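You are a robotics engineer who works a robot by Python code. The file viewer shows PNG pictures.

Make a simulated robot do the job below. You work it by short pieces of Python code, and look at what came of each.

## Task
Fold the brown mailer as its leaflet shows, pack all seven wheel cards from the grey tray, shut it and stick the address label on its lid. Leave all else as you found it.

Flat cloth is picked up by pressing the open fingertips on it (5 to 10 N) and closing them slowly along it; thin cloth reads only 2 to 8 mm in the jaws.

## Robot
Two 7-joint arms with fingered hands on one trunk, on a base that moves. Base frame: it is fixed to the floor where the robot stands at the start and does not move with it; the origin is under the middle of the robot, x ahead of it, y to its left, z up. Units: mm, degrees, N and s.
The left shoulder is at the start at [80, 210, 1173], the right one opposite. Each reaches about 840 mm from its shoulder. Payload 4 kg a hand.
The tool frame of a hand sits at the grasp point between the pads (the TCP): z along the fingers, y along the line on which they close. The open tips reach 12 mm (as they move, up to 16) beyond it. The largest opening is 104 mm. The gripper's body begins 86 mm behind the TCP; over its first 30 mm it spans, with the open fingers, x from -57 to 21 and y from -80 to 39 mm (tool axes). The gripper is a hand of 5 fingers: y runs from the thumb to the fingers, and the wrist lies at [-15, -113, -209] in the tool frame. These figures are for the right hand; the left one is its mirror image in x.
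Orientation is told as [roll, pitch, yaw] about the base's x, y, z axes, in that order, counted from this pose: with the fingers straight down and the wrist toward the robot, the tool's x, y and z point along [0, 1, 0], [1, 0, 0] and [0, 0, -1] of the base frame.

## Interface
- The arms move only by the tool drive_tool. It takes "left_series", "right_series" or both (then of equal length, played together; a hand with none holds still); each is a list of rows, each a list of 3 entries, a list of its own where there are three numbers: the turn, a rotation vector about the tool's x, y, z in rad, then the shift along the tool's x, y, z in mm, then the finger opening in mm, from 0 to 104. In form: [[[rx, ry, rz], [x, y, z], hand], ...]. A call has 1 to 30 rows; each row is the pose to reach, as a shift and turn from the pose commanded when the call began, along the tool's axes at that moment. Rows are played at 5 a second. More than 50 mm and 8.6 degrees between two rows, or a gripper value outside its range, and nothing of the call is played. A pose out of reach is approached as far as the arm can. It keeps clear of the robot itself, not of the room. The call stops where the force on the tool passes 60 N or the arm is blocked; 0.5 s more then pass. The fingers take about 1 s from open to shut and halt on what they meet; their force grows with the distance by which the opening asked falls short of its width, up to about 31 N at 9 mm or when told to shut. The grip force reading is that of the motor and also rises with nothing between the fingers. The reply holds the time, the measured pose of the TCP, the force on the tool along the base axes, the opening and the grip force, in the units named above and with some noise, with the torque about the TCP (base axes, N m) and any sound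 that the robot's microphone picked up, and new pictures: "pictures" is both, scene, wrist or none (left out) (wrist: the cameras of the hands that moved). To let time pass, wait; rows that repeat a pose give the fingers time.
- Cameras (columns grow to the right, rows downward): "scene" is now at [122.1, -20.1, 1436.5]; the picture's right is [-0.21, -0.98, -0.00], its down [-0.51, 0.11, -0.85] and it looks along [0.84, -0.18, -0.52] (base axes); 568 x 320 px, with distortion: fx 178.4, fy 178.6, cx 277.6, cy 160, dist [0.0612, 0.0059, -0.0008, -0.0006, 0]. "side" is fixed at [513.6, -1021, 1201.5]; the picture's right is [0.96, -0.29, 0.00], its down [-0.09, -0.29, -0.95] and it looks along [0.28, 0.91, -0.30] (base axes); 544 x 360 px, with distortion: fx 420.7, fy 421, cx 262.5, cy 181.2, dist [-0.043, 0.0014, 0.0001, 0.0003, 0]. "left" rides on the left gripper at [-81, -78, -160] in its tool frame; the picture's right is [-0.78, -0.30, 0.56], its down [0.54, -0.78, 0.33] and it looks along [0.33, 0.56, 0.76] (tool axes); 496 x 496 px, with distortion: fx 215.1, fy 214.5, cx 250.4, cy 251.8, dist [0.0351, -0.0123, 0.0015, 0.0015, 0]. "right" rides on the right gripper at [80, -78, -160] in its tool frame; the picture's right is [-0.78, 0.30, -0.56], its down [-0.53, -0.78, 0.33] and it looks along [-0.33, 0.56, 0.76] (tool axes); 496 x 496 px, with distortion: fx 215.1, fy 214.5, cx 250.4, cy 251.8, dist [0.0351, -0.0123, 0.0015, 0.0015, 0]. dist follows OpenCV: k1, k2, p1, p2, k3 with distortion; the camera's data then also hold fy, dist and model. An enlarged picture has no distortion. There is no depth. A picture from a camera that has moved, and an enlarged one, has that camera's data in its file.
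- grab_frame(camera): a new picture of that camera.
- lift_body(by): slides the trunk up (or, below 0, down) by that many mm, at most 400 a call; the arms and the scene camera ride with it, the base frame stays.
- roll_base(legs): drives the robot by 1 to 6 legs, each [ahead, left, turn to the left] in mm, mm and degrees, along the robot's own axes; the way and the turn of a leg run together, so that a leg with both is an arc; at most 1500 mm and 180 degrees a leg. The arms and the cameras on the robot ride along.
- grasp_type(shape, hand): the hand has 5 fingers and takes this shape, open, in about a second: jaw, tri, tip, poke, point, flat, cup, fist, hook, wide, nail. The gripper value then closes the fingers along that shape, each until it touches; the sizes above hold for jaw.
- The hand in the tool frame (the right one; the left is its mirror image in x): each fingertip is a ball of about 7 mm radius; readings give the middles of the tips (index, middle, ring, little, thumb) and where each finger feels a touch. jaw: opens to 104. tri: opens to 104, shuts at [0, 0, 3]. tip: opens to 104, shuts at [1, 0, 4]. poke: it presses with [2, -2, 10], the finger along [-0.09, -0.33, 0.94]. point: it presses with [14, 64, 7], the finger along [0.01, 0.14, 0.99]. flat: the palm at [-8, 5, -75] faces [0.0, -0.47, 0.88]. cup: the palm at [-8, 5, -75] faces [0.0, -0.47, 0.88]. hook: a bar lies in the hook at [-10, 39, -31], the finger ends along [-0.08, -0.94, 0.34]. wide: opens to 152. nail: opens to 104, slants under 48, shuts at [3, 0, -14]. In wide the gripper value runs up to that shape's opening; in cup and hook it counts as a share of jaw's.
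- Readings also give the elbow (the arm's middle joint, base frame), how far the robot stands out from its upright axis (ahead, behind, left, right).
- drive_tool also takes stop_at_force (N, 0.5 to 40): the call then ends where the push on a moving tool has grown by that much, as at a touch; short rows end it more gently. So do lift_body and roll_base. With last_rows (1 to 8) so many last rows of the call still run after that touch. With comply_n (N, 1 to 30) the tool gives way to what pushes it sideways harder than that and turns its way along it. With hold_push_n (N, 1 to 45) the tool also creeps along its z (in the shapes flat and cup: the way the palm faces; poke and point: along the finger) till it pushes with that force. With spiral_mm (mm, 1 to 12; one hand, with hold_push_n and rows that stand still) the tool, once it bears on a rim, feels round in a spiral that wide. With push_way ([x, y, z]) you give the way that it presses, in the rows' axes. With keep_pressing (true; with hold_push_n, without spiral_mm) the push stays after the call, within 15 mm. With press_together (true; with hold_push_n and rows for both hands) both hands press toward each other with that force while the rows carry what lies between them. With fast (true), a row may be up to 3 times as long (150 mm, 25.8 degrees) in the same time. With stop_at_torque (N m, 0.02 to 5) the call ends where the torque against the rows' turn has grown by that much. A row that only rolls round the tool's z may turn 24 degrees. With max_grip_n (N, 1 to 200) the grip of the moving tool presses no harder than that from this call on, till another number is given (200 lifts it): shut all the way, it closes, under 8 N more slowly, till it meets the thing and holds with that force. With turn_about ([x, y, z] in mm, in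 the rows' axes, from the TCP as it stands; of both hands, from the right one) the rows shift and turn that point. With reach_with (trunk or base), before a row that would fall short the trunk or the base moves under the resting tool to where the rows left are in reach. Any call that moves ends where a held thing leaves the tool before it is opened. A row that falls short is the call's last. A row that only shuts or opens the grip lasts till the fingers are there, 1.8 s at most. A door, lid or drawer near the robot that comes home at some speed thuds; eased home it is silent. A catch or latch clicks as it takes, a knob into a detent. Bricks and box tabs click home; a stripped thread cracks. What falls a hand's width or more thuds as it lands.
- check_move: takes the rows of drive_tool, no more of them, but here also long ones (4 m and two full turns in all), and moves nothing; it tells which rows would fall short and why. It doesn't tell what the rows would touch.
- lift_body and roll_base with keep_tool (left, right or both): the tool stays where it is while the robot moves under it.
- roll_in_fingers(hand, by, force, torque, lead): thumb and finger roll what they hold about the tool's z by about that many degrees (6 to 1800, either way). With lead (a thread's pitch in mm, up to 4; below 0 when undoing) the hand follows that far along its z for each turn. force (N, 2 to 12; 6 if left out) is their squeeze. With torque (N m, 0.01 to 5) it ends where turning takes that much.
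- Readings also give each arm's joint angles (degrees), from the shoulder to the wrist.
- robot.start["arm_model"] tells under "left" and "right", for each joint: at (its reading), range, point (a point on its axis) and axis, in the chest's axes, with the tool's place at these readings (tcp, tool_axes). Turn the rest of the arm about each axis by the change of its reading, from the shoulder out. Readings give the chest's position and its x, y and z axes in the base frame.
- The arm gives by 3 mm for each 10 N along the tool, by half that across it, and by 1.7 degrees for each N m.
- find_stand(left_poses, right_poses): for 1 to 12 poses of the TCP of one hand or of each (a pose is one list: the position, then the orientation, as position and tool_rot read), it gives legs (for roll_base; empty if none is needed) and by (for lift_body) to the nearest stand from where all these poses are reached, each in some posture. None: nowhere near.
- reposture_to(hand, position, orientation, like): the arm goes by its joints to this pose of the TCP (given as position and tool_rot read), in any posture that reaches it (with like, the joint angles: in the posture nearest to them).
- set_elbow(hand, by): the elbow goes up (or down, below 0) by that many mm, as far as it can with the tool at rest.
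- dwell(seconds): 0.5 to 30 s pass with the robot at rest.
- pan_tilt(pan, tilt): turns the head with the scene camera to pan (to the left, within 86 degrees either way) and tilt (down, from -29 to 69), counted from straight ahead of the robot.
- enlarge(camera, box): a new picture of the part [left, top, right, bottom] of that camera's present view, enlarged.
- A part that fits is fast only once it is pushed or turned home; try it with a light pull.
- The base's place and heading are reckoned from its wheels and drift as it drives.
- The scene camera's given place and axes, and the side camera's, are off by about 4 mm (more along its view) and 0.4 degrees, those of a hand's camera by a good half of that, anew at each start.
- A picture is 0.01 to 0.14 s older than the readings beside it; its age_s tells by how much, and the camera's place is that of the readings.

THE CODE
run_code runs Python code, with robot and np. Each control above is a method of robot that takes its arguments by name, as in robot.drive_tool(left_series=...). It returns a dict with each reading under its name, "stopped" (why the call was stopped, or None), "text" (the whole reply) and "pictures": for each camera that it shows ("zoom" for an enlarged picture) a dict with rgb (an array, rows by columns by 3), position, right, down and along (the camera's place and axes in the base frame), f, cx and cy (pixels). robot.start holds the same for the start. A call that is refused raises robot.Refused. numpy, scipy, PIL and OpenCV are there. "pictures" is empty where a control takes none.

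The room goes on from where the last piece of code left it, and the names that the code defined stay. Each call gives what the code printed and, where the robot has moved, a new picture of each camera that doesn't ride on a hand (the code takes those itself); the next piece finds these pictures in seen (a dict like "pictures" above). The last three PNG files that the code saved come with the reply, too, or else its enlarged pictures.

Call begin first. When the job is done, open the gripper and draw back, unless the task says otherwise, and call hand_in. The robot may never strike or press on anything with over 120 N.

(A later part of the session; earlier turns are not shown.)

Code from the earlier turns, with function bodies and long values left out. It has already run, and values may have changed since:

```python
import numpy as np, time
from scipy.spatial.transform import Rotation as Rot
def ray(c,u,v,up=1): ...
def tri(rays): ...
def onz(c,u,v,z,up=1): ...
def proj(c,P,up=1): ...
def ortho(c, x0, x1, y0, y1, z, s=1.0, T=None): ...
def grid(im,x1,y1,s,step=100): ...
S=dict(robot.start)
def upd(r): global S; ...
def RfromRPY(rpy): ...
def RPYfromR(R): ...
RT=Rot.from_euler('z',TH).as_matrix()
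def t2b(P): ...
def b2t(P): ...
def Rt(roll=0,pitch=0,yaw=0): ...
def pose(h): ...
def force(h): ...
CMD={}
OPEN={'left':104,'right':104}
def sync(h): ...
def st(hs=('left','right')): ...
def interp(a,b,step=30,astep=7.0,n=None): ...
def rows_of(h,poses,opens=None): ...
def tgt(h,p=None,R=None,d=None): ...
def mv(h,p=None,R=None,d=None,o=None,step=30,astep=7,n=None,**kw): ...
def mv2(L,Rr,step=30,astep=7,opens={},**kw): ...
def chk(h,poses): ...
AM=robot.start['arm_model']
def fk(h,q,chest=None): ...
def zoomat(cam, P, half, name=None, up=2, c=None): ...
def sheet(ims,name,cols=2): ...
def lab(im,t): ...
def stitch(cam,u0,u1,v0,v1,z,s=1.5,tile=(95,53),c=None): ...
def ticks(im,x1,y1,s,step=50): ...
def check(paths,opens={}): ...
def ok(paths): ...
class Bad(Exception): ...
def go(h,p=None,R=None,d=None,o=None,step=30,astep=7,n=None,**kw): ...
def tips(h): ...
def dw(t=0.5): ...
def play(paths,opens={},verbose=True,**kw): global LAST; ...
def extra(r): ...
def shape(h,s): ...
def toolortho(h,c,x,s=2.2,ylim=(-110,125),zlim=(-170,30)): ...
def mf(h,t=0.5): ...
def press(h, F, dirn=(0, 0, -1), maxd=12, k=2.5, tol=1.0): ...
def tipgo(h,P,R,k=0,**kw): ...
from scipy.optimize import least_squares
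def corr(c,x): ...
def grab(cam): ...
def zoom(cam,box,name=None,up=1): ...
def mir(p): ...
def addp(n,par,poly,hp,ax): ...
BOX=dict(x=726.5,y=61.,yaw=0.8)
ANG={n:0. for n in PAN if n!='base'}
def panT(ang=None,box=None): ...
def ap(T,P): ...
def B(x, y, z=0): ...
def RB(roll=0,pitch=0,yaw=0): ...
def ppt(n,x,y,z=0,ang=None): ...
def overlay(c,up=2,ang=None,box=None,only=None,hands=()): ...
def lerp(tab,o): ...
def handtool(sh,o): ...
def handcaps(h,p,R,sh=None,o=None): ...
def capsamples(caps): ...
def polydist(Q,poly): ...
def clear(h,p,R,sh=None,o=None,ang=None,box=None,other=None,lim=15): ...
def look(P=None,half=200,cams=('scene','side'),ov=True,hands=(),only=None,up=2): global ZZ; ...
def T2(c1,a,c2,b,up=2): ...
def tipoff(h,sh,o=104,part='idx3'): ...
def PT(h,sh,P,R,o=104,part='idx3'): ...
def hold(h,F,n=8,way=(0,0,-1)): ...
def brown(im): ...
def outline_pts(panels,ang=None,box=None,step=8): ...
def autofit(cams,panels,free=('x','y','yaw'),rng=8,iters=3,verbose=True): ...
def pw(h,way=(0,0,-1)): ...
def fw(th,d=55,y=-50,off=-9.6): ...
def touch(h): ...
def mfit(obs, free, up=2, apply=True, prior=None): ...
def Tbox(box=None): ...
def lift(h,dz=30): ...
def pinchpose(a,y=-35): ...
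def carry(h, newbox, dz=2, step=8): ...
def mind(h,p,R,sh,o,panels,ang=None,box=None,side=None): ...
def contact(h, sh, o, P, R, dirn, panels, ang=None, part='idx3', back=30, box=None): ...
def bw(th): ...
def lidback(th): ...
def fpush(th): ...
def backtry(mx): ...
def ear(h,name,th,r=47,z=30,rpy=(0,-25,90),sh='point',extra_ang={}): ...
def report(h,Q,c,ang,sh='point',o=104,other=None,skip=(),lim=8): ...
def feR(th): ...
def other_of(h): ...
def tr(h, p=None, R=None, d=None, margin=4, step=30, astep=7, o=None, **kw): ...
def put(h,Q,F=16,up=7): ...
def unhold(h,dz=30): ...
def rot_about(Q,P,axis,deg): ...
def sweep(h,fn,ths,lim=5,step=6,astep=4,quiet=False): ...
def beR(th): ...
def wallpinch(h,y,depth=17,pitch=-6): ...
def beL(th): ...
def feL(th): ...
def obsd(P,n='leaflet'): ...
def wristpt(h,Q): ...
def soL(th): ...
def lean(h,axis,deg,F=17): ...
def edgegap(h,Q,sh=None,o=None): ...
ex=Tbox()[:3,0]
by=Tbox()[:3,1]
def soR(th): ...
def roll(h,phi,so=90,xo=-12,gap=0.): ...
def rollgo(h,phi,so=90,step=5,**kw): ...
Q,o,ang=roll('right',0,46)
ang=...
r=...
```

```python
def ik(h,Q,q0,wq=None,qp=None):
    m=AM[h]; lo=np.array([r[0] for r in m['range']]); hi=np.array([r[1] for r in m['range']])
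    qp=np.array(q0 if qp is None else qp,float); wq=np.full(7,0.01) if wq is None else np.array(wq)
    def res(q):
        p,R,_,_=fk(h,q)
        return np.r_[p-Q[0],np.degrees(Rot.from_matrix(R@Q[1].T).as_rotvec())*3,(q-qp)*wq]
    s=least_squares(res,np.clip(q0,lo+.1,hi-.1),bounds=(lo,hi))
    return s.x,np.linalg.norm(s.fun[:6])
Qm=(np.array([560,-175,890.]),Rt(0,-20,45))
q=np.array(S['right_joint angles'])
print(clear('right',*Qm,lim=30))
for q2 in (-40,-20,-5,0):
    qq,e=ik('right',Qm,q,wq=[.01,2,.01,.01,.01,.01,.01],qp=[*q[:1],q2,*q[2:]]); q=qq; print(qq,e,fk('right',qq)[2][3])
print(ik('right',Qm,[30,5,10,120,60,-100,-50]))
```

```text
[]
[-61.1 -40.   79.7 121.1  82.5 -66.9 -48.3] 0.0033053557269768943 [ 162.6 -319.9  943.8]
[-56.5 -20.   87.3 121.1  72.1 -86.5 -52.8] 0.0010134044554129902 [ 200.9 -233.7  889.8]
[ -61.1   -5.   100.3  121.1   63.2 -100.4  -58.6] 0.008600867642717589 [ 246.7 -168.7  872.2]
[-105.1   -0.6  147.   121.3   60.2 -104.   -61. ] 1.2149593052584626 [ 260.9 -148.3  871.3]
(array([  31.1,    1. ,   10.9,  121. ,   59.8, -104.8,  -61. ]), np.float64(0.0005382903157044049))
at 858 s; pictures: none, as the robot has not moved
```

```python
tr('right',*Qm); st(['right'])
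r=upd(robot.set_elbow(hand='right',by=-120)); extra(r); sync('right'); st(['right'])
def repost(h,Q,like=None):
    kw={} if like is None else dict(like=[float(x) for x in like])
    r=upd(robot.reposture_to(hand=h,position=[float(x) for x in t2b(Q[0])],orientation=[float(x) for x in RPYfromR(RT@Q[1])],**kw)); extra(r); print(r['stopped']); dw(); sync(h); st([h])
try: repost('right',(Qm[0]+[15,0,5],Qm[1]),[35,6,8,118,60,-103,-60])
except robot.Refused as e: print(e)
```

```text
R p [ 561.3 -174.8  890.1] rpy [  0.  -20.2  45.2] F [ 0.4 -0.2  0.1] w 77.4 gf 0.0 jaw q [-61 -42  78 121  83 -65 -48] elb [ 163. -329.  952.]
     right hand out of reach, approached as far as the arm can : row 1
R p [ 561.9 -174.8  890.6] rpy [  0.  -20.3  45.2] F [ 0.4  0.8 -0.2] w 77.4 gf 0.1 jaw q [-53  -6  92 121  64 -99 -59] elb [ 243. -172.  876.]
None
R p [ 574.7 -174.   893.9] rpy [  0.  -20.   44.9] F [-0.1 -0.3 -1.1] w 77.4 gf 0.0 jaw q [  32    3    8  120   59 -104  -59] elb [ 274. -155.  873.]
at 864 s; pictures: scene, side
```

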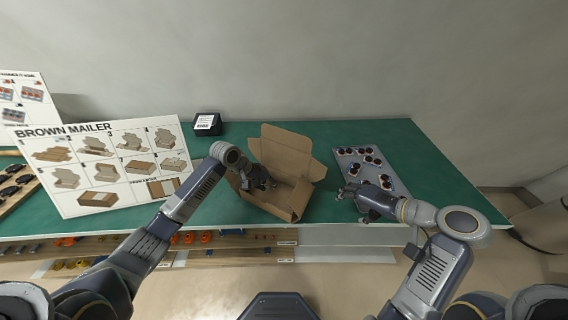

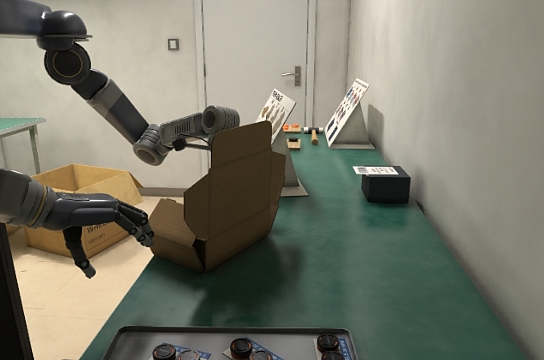

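```python
look(B(0,-100,60),150,cams=('scene','left','right'))
path=[roll('right',55,52)[0],roll('right',62,70)[0],roll('right',68,85)[0]]+[roll('right',p)[0] for p in range(80,181,10)]
print(check({'right':path}).split('\n')[0])
q=np.array(S['right_joint angles'])
for Q in path[::3]:
    q,e=ik('right',Q,q); print(q,round(e,2))
```

```text
every row is in reach
[ 29.7  -4.4   3.  104.4  82.6 -96.2 -80.7] 0.0
[ 20.4  -3.   -7.6 102.5  76.2 -77.3 -77.5] 0.0
[ 16.9   1.5 -11.1 106.3  59.6 -78.6 -64.1] 0.0
[ 12.6   8.7 -15.5 107.7  42.7 -86.1 -49.9] 0.0
[ 10.1  13.8 -18.4 106.8  34.5 -93.2 -43. ] 0.0
at 864 s; pictures: scene, side, a.png, b.png, c.png
```

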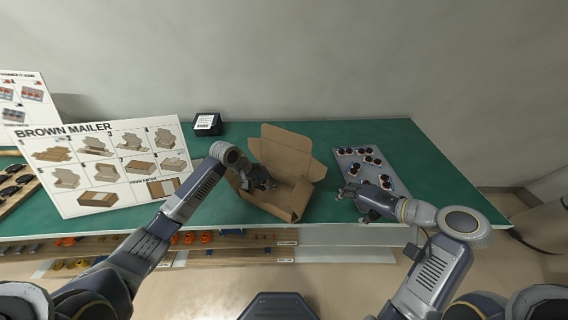

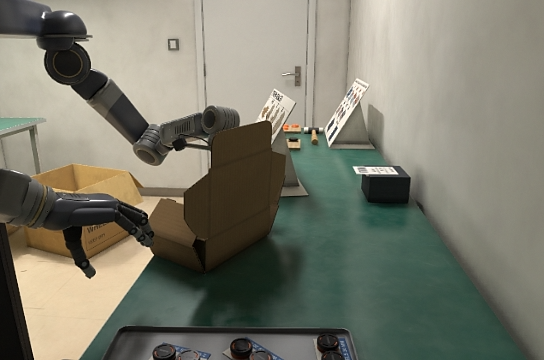

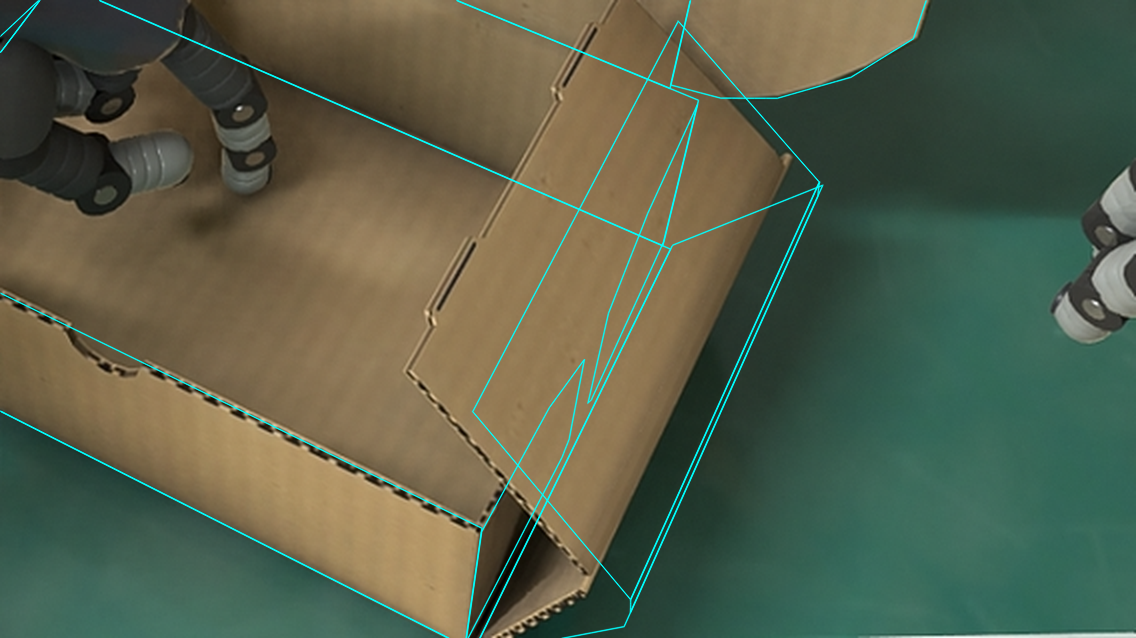

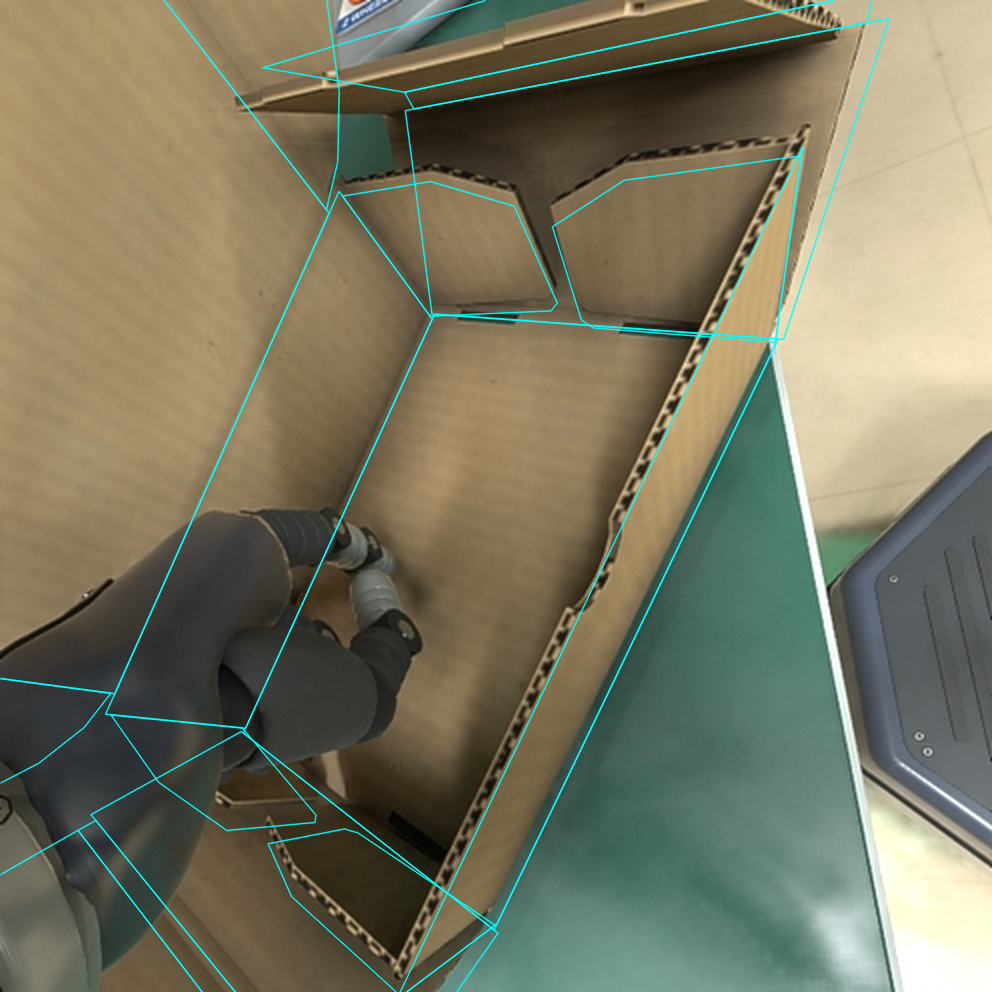

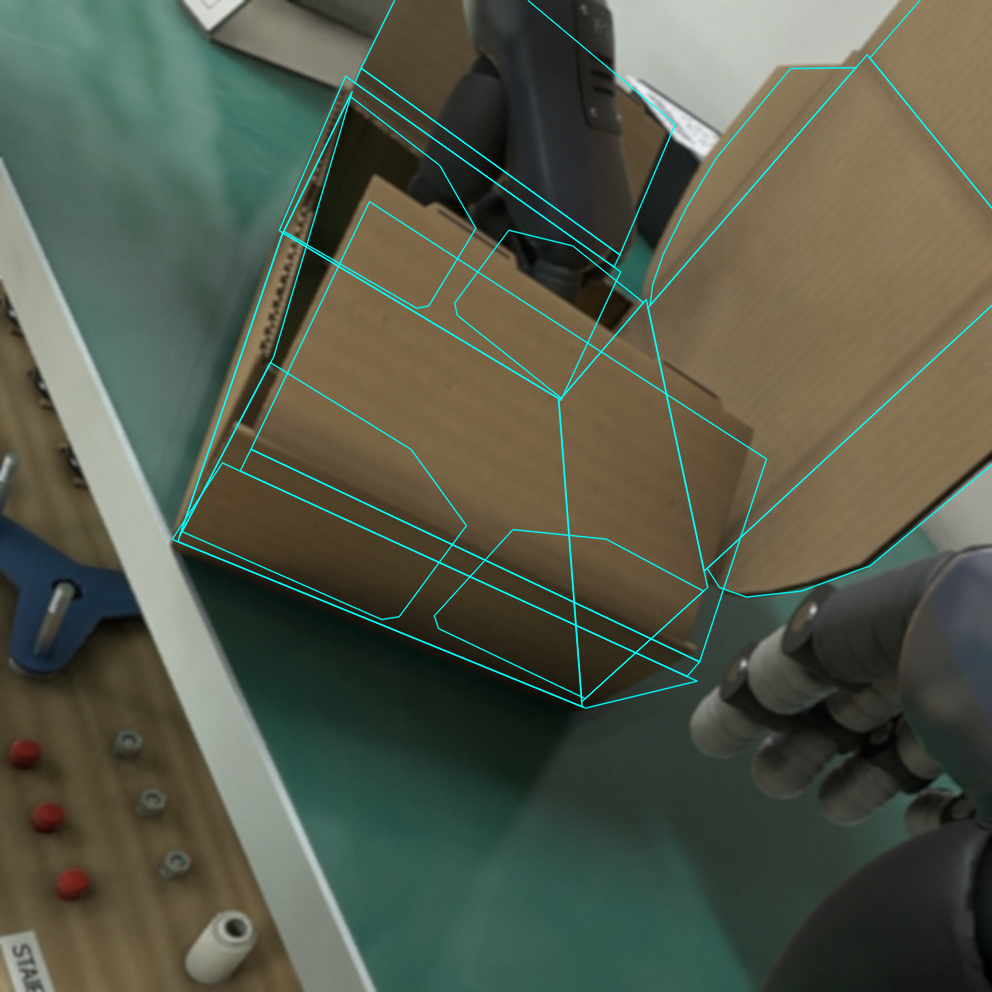

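```python
ANG.update(soR=66,spR=38,siR=38)
Q,o,ang=roll('right',58,62)
mv('right',o=o,n=1)
tr('right',Q[0]-by*45+[0,0,10],Q[1])
tr('right',*Q,margin=2,step=12)
for so,phi in ((75,68),(86,76),(90,88),(90,100),(90,112),(90,124),(90,135),(90,146),(90,157)):
    ang=rollgo('right',phi,so)
    if np.linalg.norm(force('right'))>12: break
ANG.update(ang); st(['right'])
look(B(0,-85,40),100,cams=('scene','left'))
```

```text
68 75 F [ 1.1 -0.1  0.5] [] w 75.0 /73 gf 0.0
76 86 F [-0.4 -0.2  0.4] ['mid'] w 73.2 /72 gf 0.0
88 90 F [-0.3 -0.6  0.8] ['mid'] w 66.4 /66 gf 0.1
100 90 F [-0.5  1.2  1.3] ['mid'] w 61.9 /59 gf 0.1
112 90 F [-1.5 -0.8  0.2] ['idx', 'mid', 'ring', 'thumb'] w 45.8 /53 gf 2.1
124 90 F [ 0.1 -0.5  2.3] ['idx', 'mid', 'ring'] w 47.8 /47 gf 0.1
135 90 F [-0.8 -1.2  1.6] ['idx', 'mid', 'thumb'] w 40.7 /40 gf 4.4
146 90 F [2.4 1.3 2.1] ['idx', 'mid', 'ring', 'thumb'] w 35.6 /33 gf 5.2
157 90 F [3.2 1.8 0.7] ['idx', 'mid', 'thumb'] w 28.0 /26 gf 6.7
R p [617.3 -11.9 840.2] rpy [-0.2 -5.4 62.1] F [3.2 1.8 0.7] w 28.0 gf 6.7 jaw q [ 10  12 -16 108  37 -91 -45] elb [ 315. -172.  876.]
at 879 s; pictures: scene, side, a.png, b.png
```

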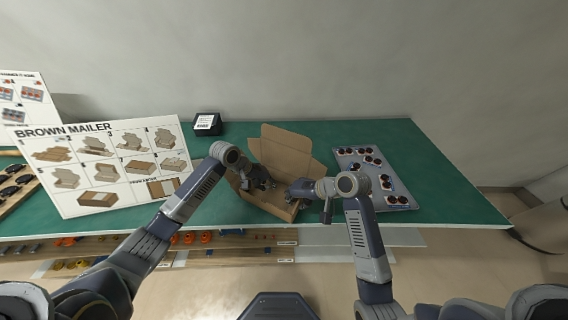

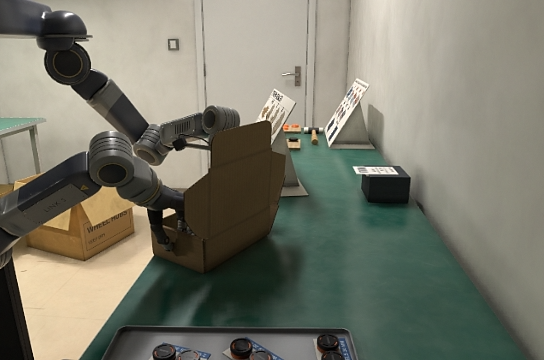

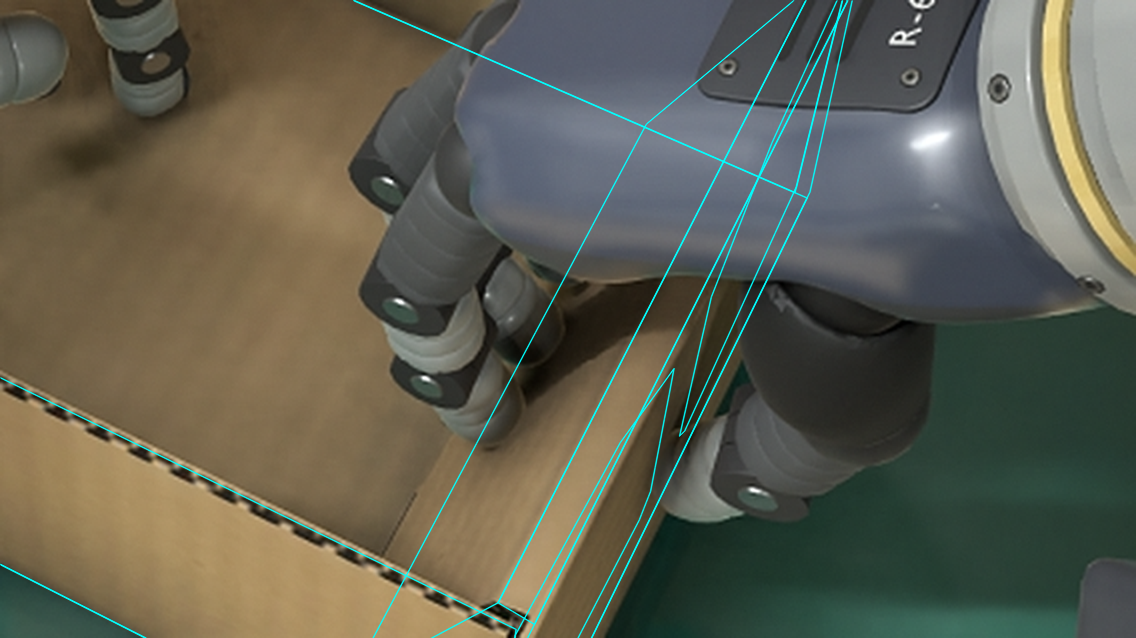

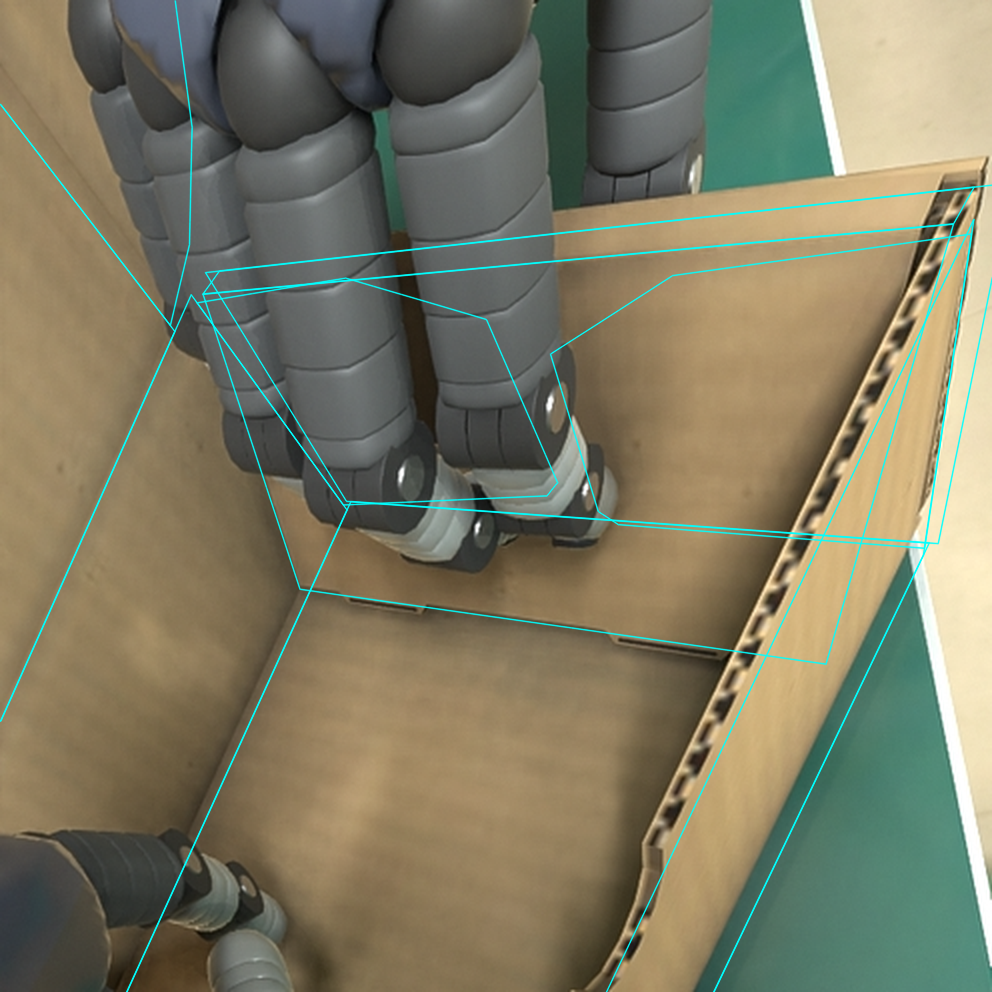

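```python
for phi in (165,172,180):
    ang=rollgo('right',phi,90,gap=-0.5)
ANG.update(ang); st(['right'])
look(B(0,-95,30),90,cams=('scene','left'))
```

```text
165 90 F [-0.1  1.4  0.8] ['idx', 'mid', 'thumb'] w 21.5 /20 gf 9.1
172 90 F [1.7 2.1 2.6] ['idx', 'mid', 'ring', 'thumb'] w 19.7 /15 gf 17.7
180 90 F [2.4 3.9 3.5] ['idx', 'mid', 'ring', 'thumb'] w 16.4 /10 gf 24.0
R p [614.2 -16.  839.8] rpy [-0.1 -0.5 62.4] F [2.4 3.9 3.5] w 16.4 gf 24.0 jaw q [  9  14 -17 107  34 -94 -42] elb [ 332. -171.  875.]
at 882 s; pictures: scene, side, a.png, b.png
```

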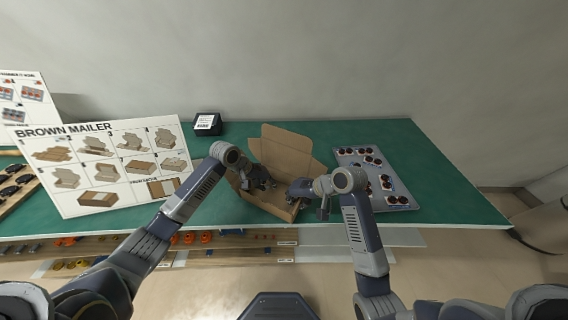

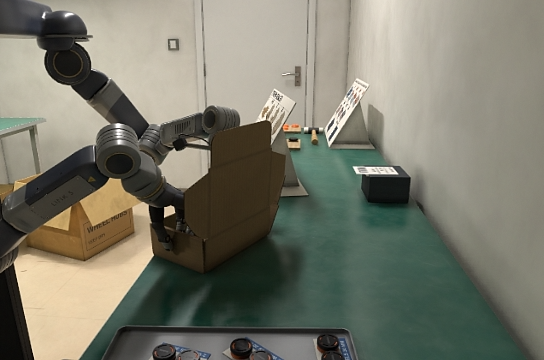

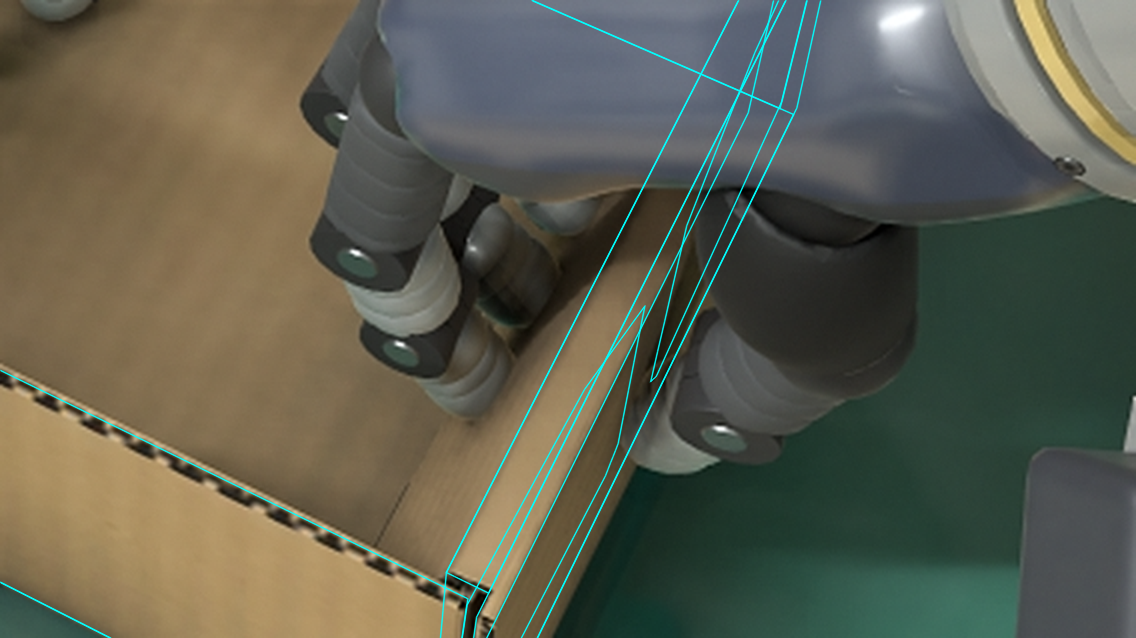

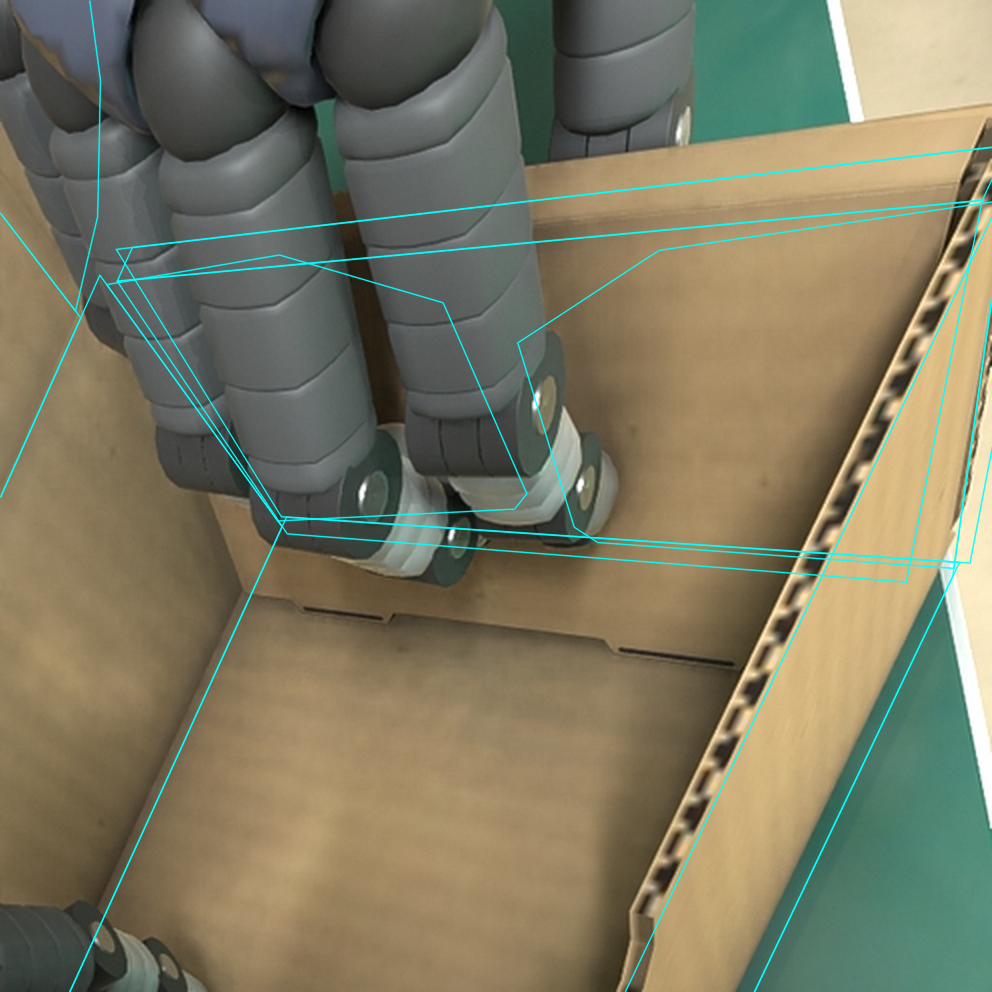

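```python
mv('right',o=30,n=2); print(force('right'),touch('right'),S['right_gripper_width'])
p=CMD['right'][0]
go('right',p+by*4+[0,0,-17],step=4); print(force('right'),touch('right'),S['right_gripper_width'])
for o,dy,dz in ((22,-2,0),(16,-2,0.5),(10,-1.5,1),(4,-0.5,1)):
    r=mv('right',d=by*dy+[0,0,dz],o=o,n=3,max_grip_n=32)
    print(o,force('right'),touch('right'),S['right_gripper_width'],S['right_finger_force'],np.array(S['right_fingertips'])[:,1])
look(B(0,-95,30),90,cams=('scene','left'))
```

```text
[ 0.8 -0.5  0.4] ['idx', 'mid'] 31.6
[1.6 3.7 4.8] ['idx', 'mid'] 30.2
22 [1.8 3.2 2.5] ['idx', 'mid', 'ring', 'thumb'] 24.3 5.8 [ 17.9  18.2  17.9  16.7 -15.6]
     heard : click, click
16 [ 0.3 -0.4  0.7] ['idx', 'thumb'] 14.4 4.8 [11.7 12.9 12.9 11.4 -9.6]
10 [ 1.   1.2 -0.2] ['idx', 'mid', 'ring', 'lit', 'thumb'] 10.2 4.3 [11.4 12.3 11.4 11.1 -8.3]
4 [ 2.8  1.7 -1.9] ['idx', 'mid', 'ring', 'lit', 'thumb'] 8.6 17.9 [10.9 11.2 12.2 10.6 -8.1]
at 891 s; pictures: scene, side, a.png, b.png
```

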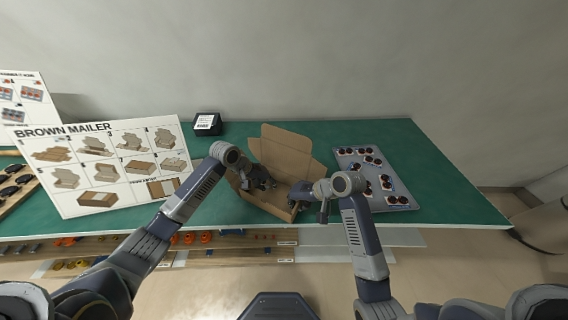

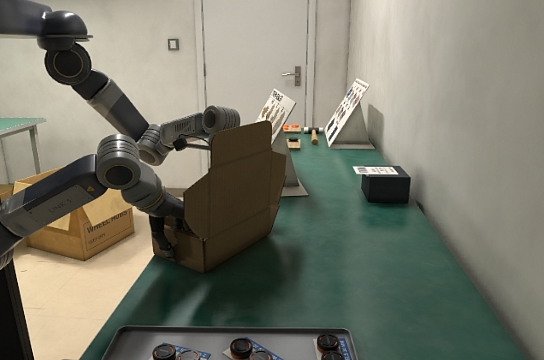

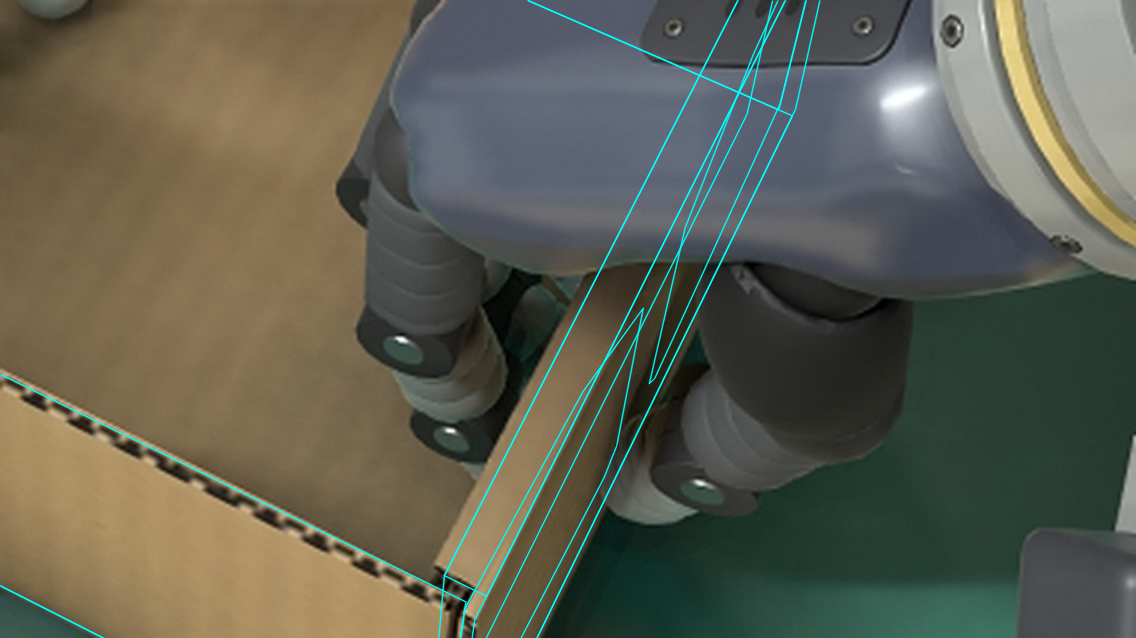

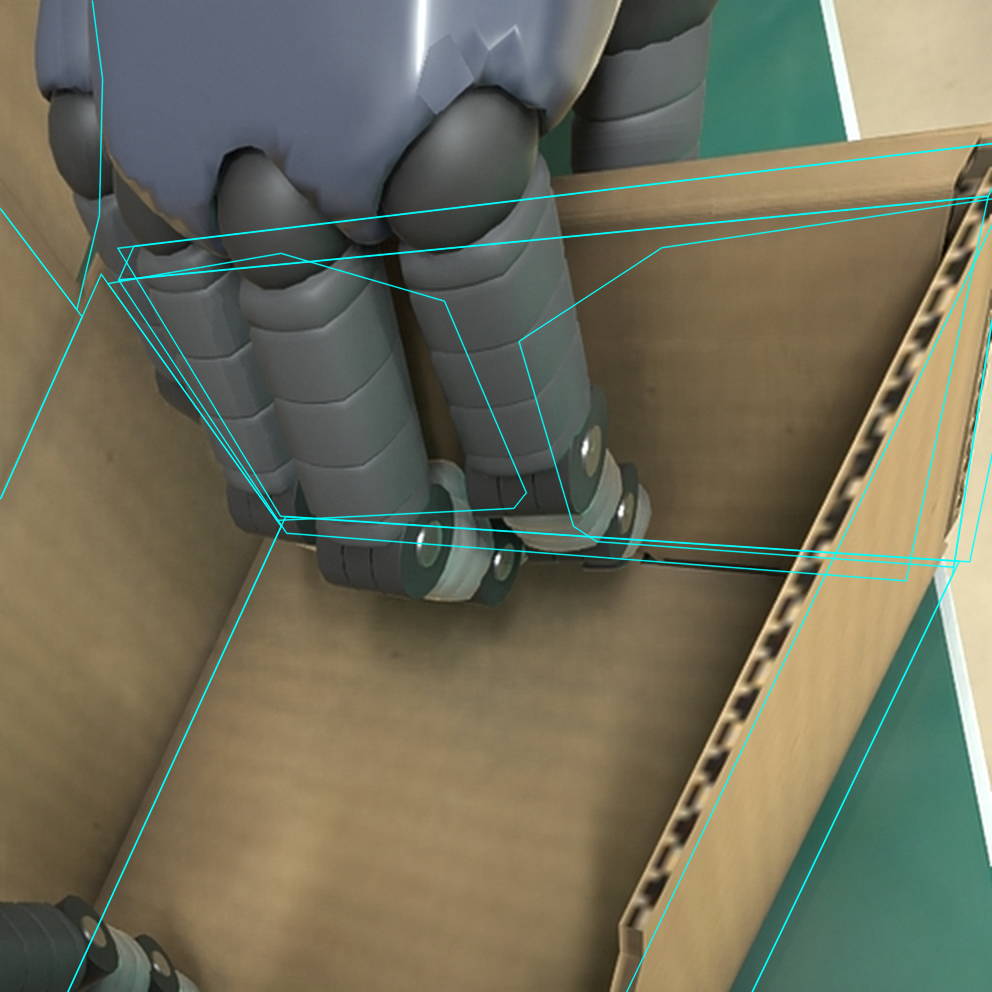

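```python
mv('right',o=45,n=2); print(force('right'),touch('right'))
go('right',d=[0,0,30],step=10); dw(1)
ANG.update(soR=90,spR=90,siR=90,feR=90,beR=90)
look(B(0,-95,30),100,cams=('scene','left','right'),ov=False)
```

```text
[ 0.1  0.4 -0.2] []
at 896 s; pictures: scene, side, a.png, b.png, c.png
```

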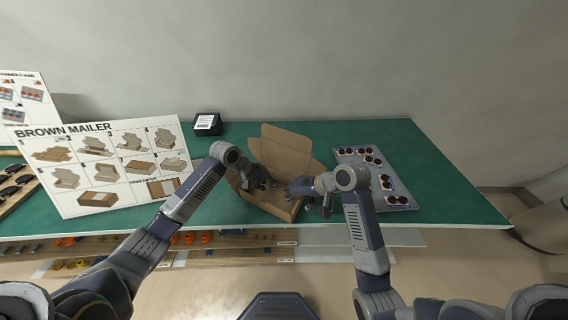

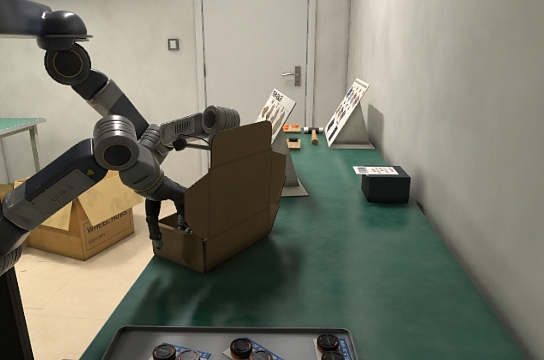

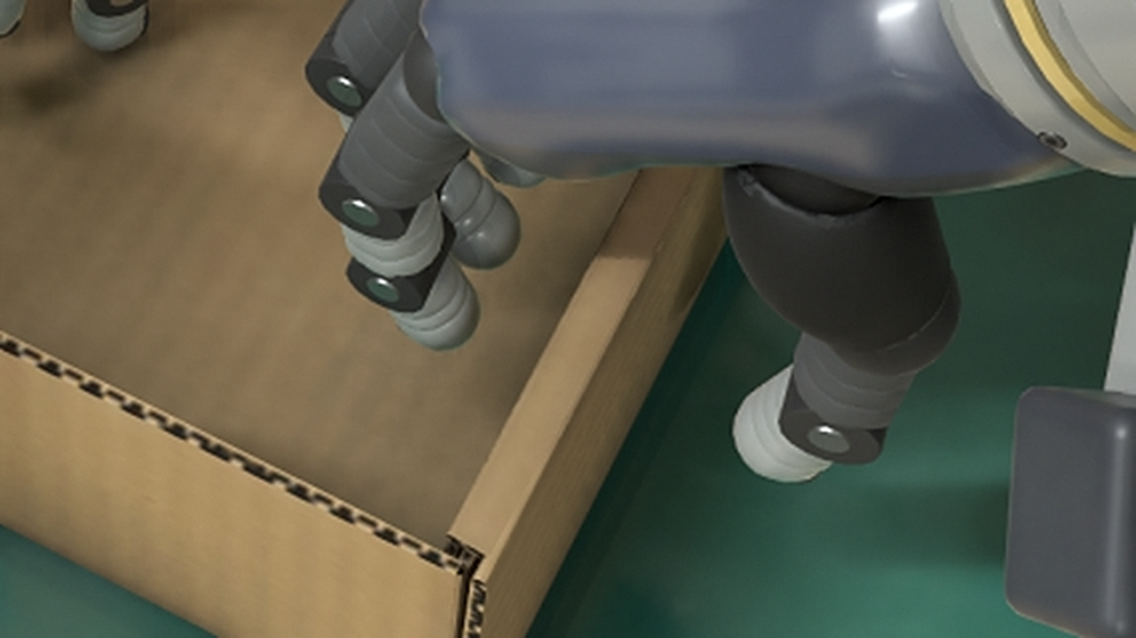

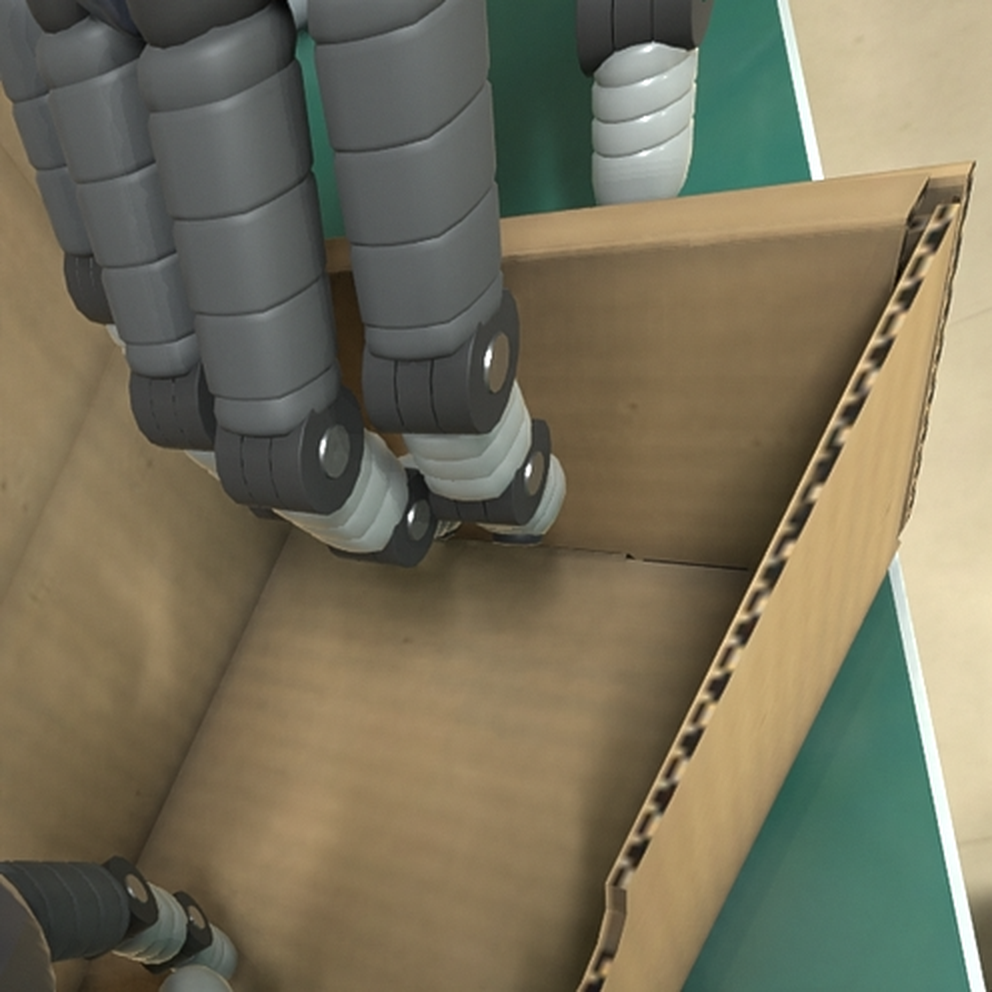

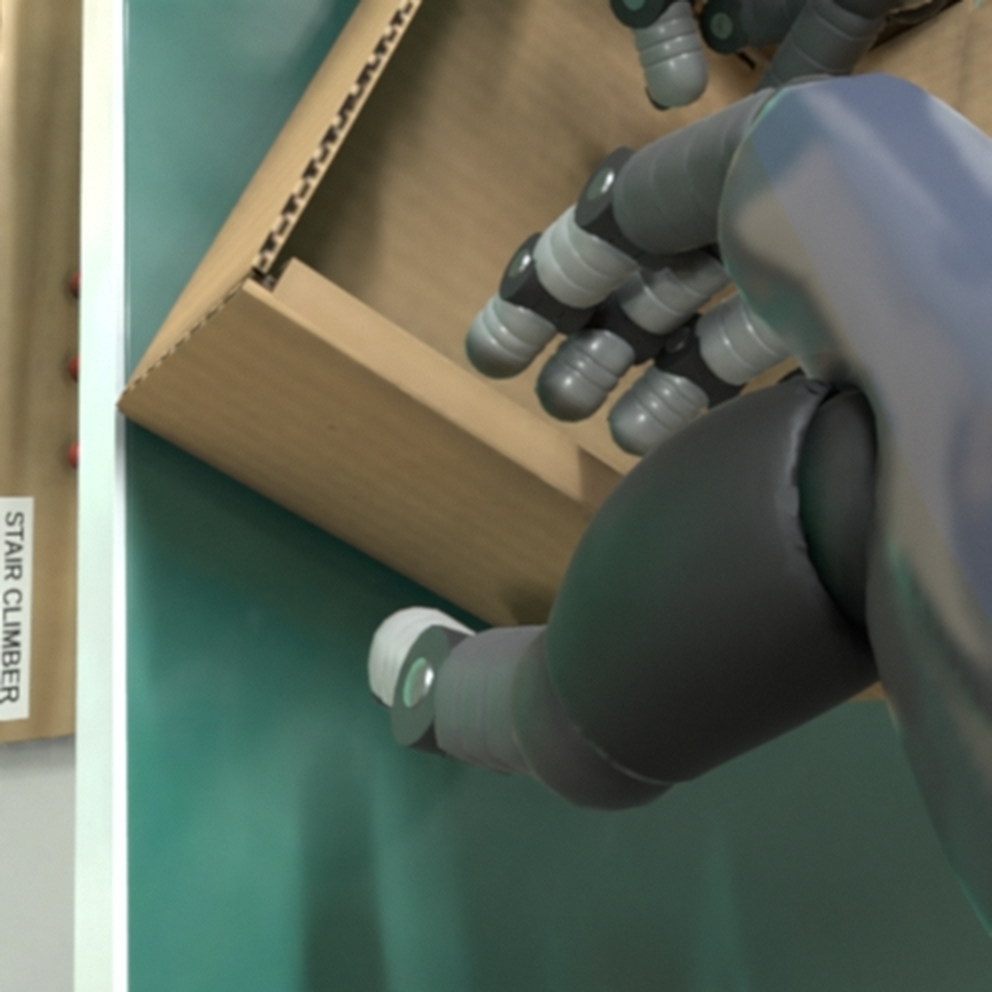

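```python
def sidepinch(h,z=42,xo=-12):
    sg=-1 if h=='right' else 1; R=RB(0,0,-sg*90)
    return (B(xo,sg*104.2,z)-R@np.array([0,0,3.]),R)
go('right',*sidepinch('right'),step=8)
mv('right',o=0,n=1,max_grip_n=20); dw(); print(force('right'),touch('right'),S['right_gripper_width'])
hold('left',3,n=6); sync('left')
mv('left',d=-ex*5+[0,0,22],step=6,verbose=False); dw(); sync('left')
tr('left',d=-ex*10+[0,0,100],step=15)
tr('left',[570,230,980],Rt(0,-10,-45))
tr('left',[570,310,930],Rt(0,-20,-45))
carry('right',dict(x=682,y=40,yaw=-10.),dz=1.5)
carry('right',dict(x=685,y=10,yaw=8.),dz=0)
go('right',d=[0,0,-2.5],step=2); print(mf('right'))
st()
look(B(0,20,60),260)
```

```text
[2.  2.2 0.4] ['idx', 'mid', 'ring', 'lit', 'thumb'] 4.7
  hold left [ 1.1 -1.3  3.2] [703.3  70.9 810.4]
[-0.2 -0.2  1.6]
L p [571.4 311.  930. ] rpy [  0.  -20.3 -45.1] F [-0.3 -0.3 -0.2] w 0.1 gf 0.0 point q [  79   14  -36  119   71 -105  -52] elb [277. 320. 879.]
R p [686.2 -95.  844.6] rpy [ 0.1  0.2 97.8] F [-0.7 -0.4  1.4] w 3.9 gf 19.8 jaw q [  16   39  -16   74   50 -111  -82] elb [ 441. -212.  928.]
at 914 s; pictures: scene, side, a.png, b.png
```

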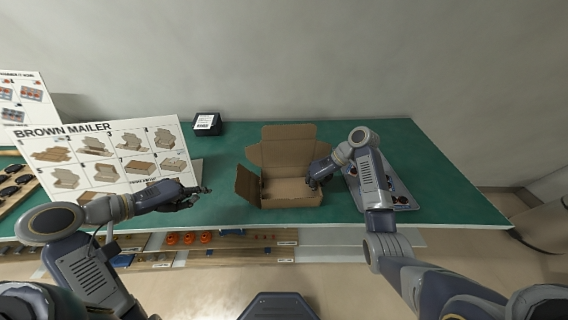

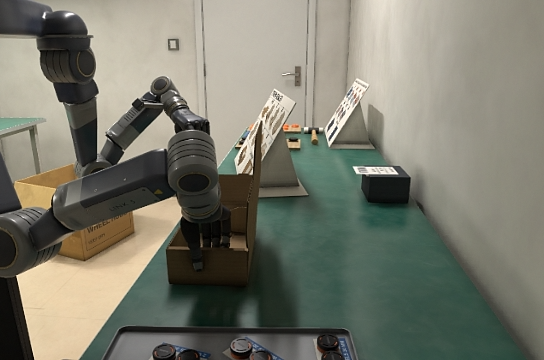

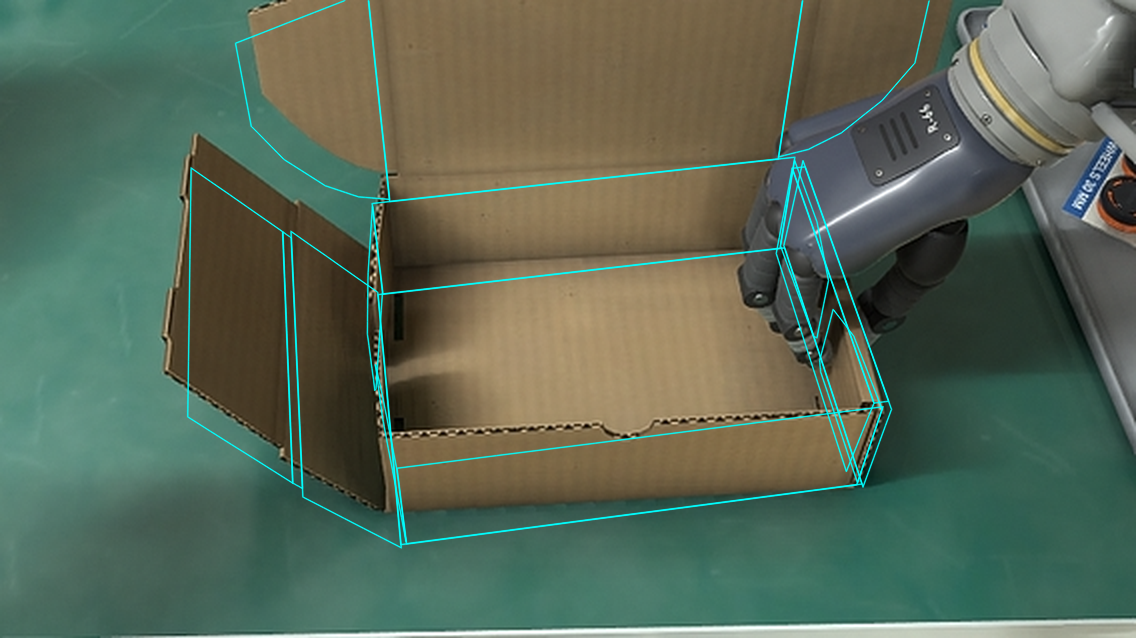

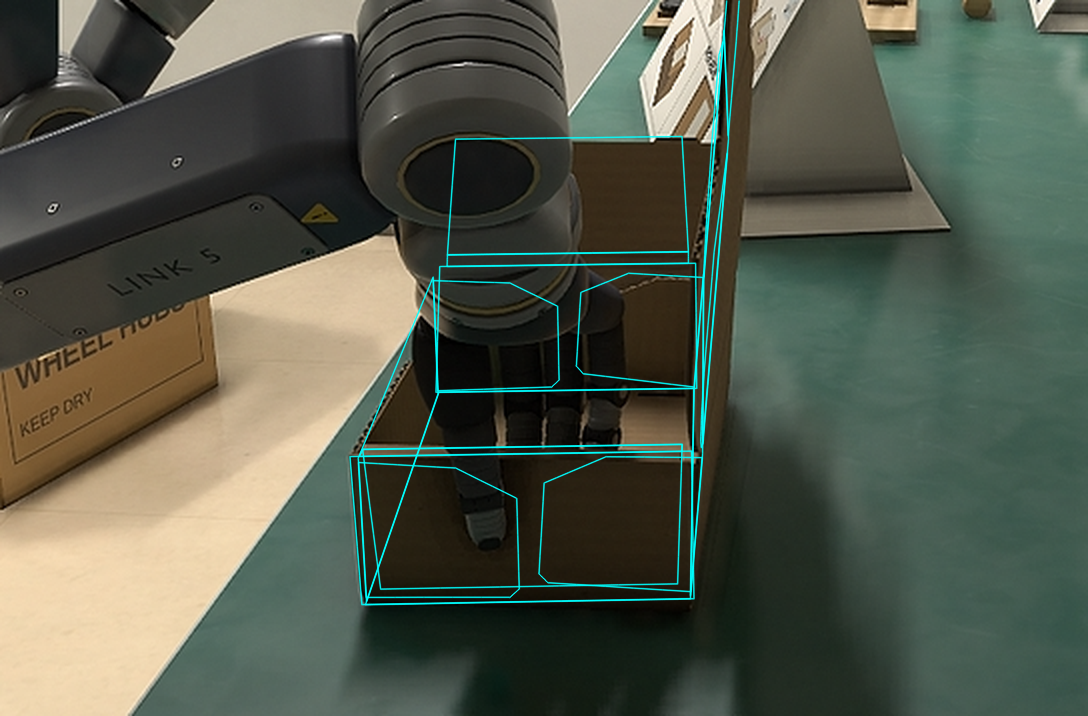

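```python
BOX.update(x=692,y=11,yaw=3.7)
mv('right',o=40,n=1)
go('right',d=[0,0,75],step=15)
ex=Tbox()[:3,0]; by=Tbox()[:3,1]
tr('right',[640,-130,960],Rt(0,0,60))
shape('right','point')
shape('left','jaw'); mv('left',o=80,n=1,max_grip_n=32)
look(B(0,20,60),230,ov=False)
```

```text
at 922 s; pictures: scene, side, a.png, b.png
```

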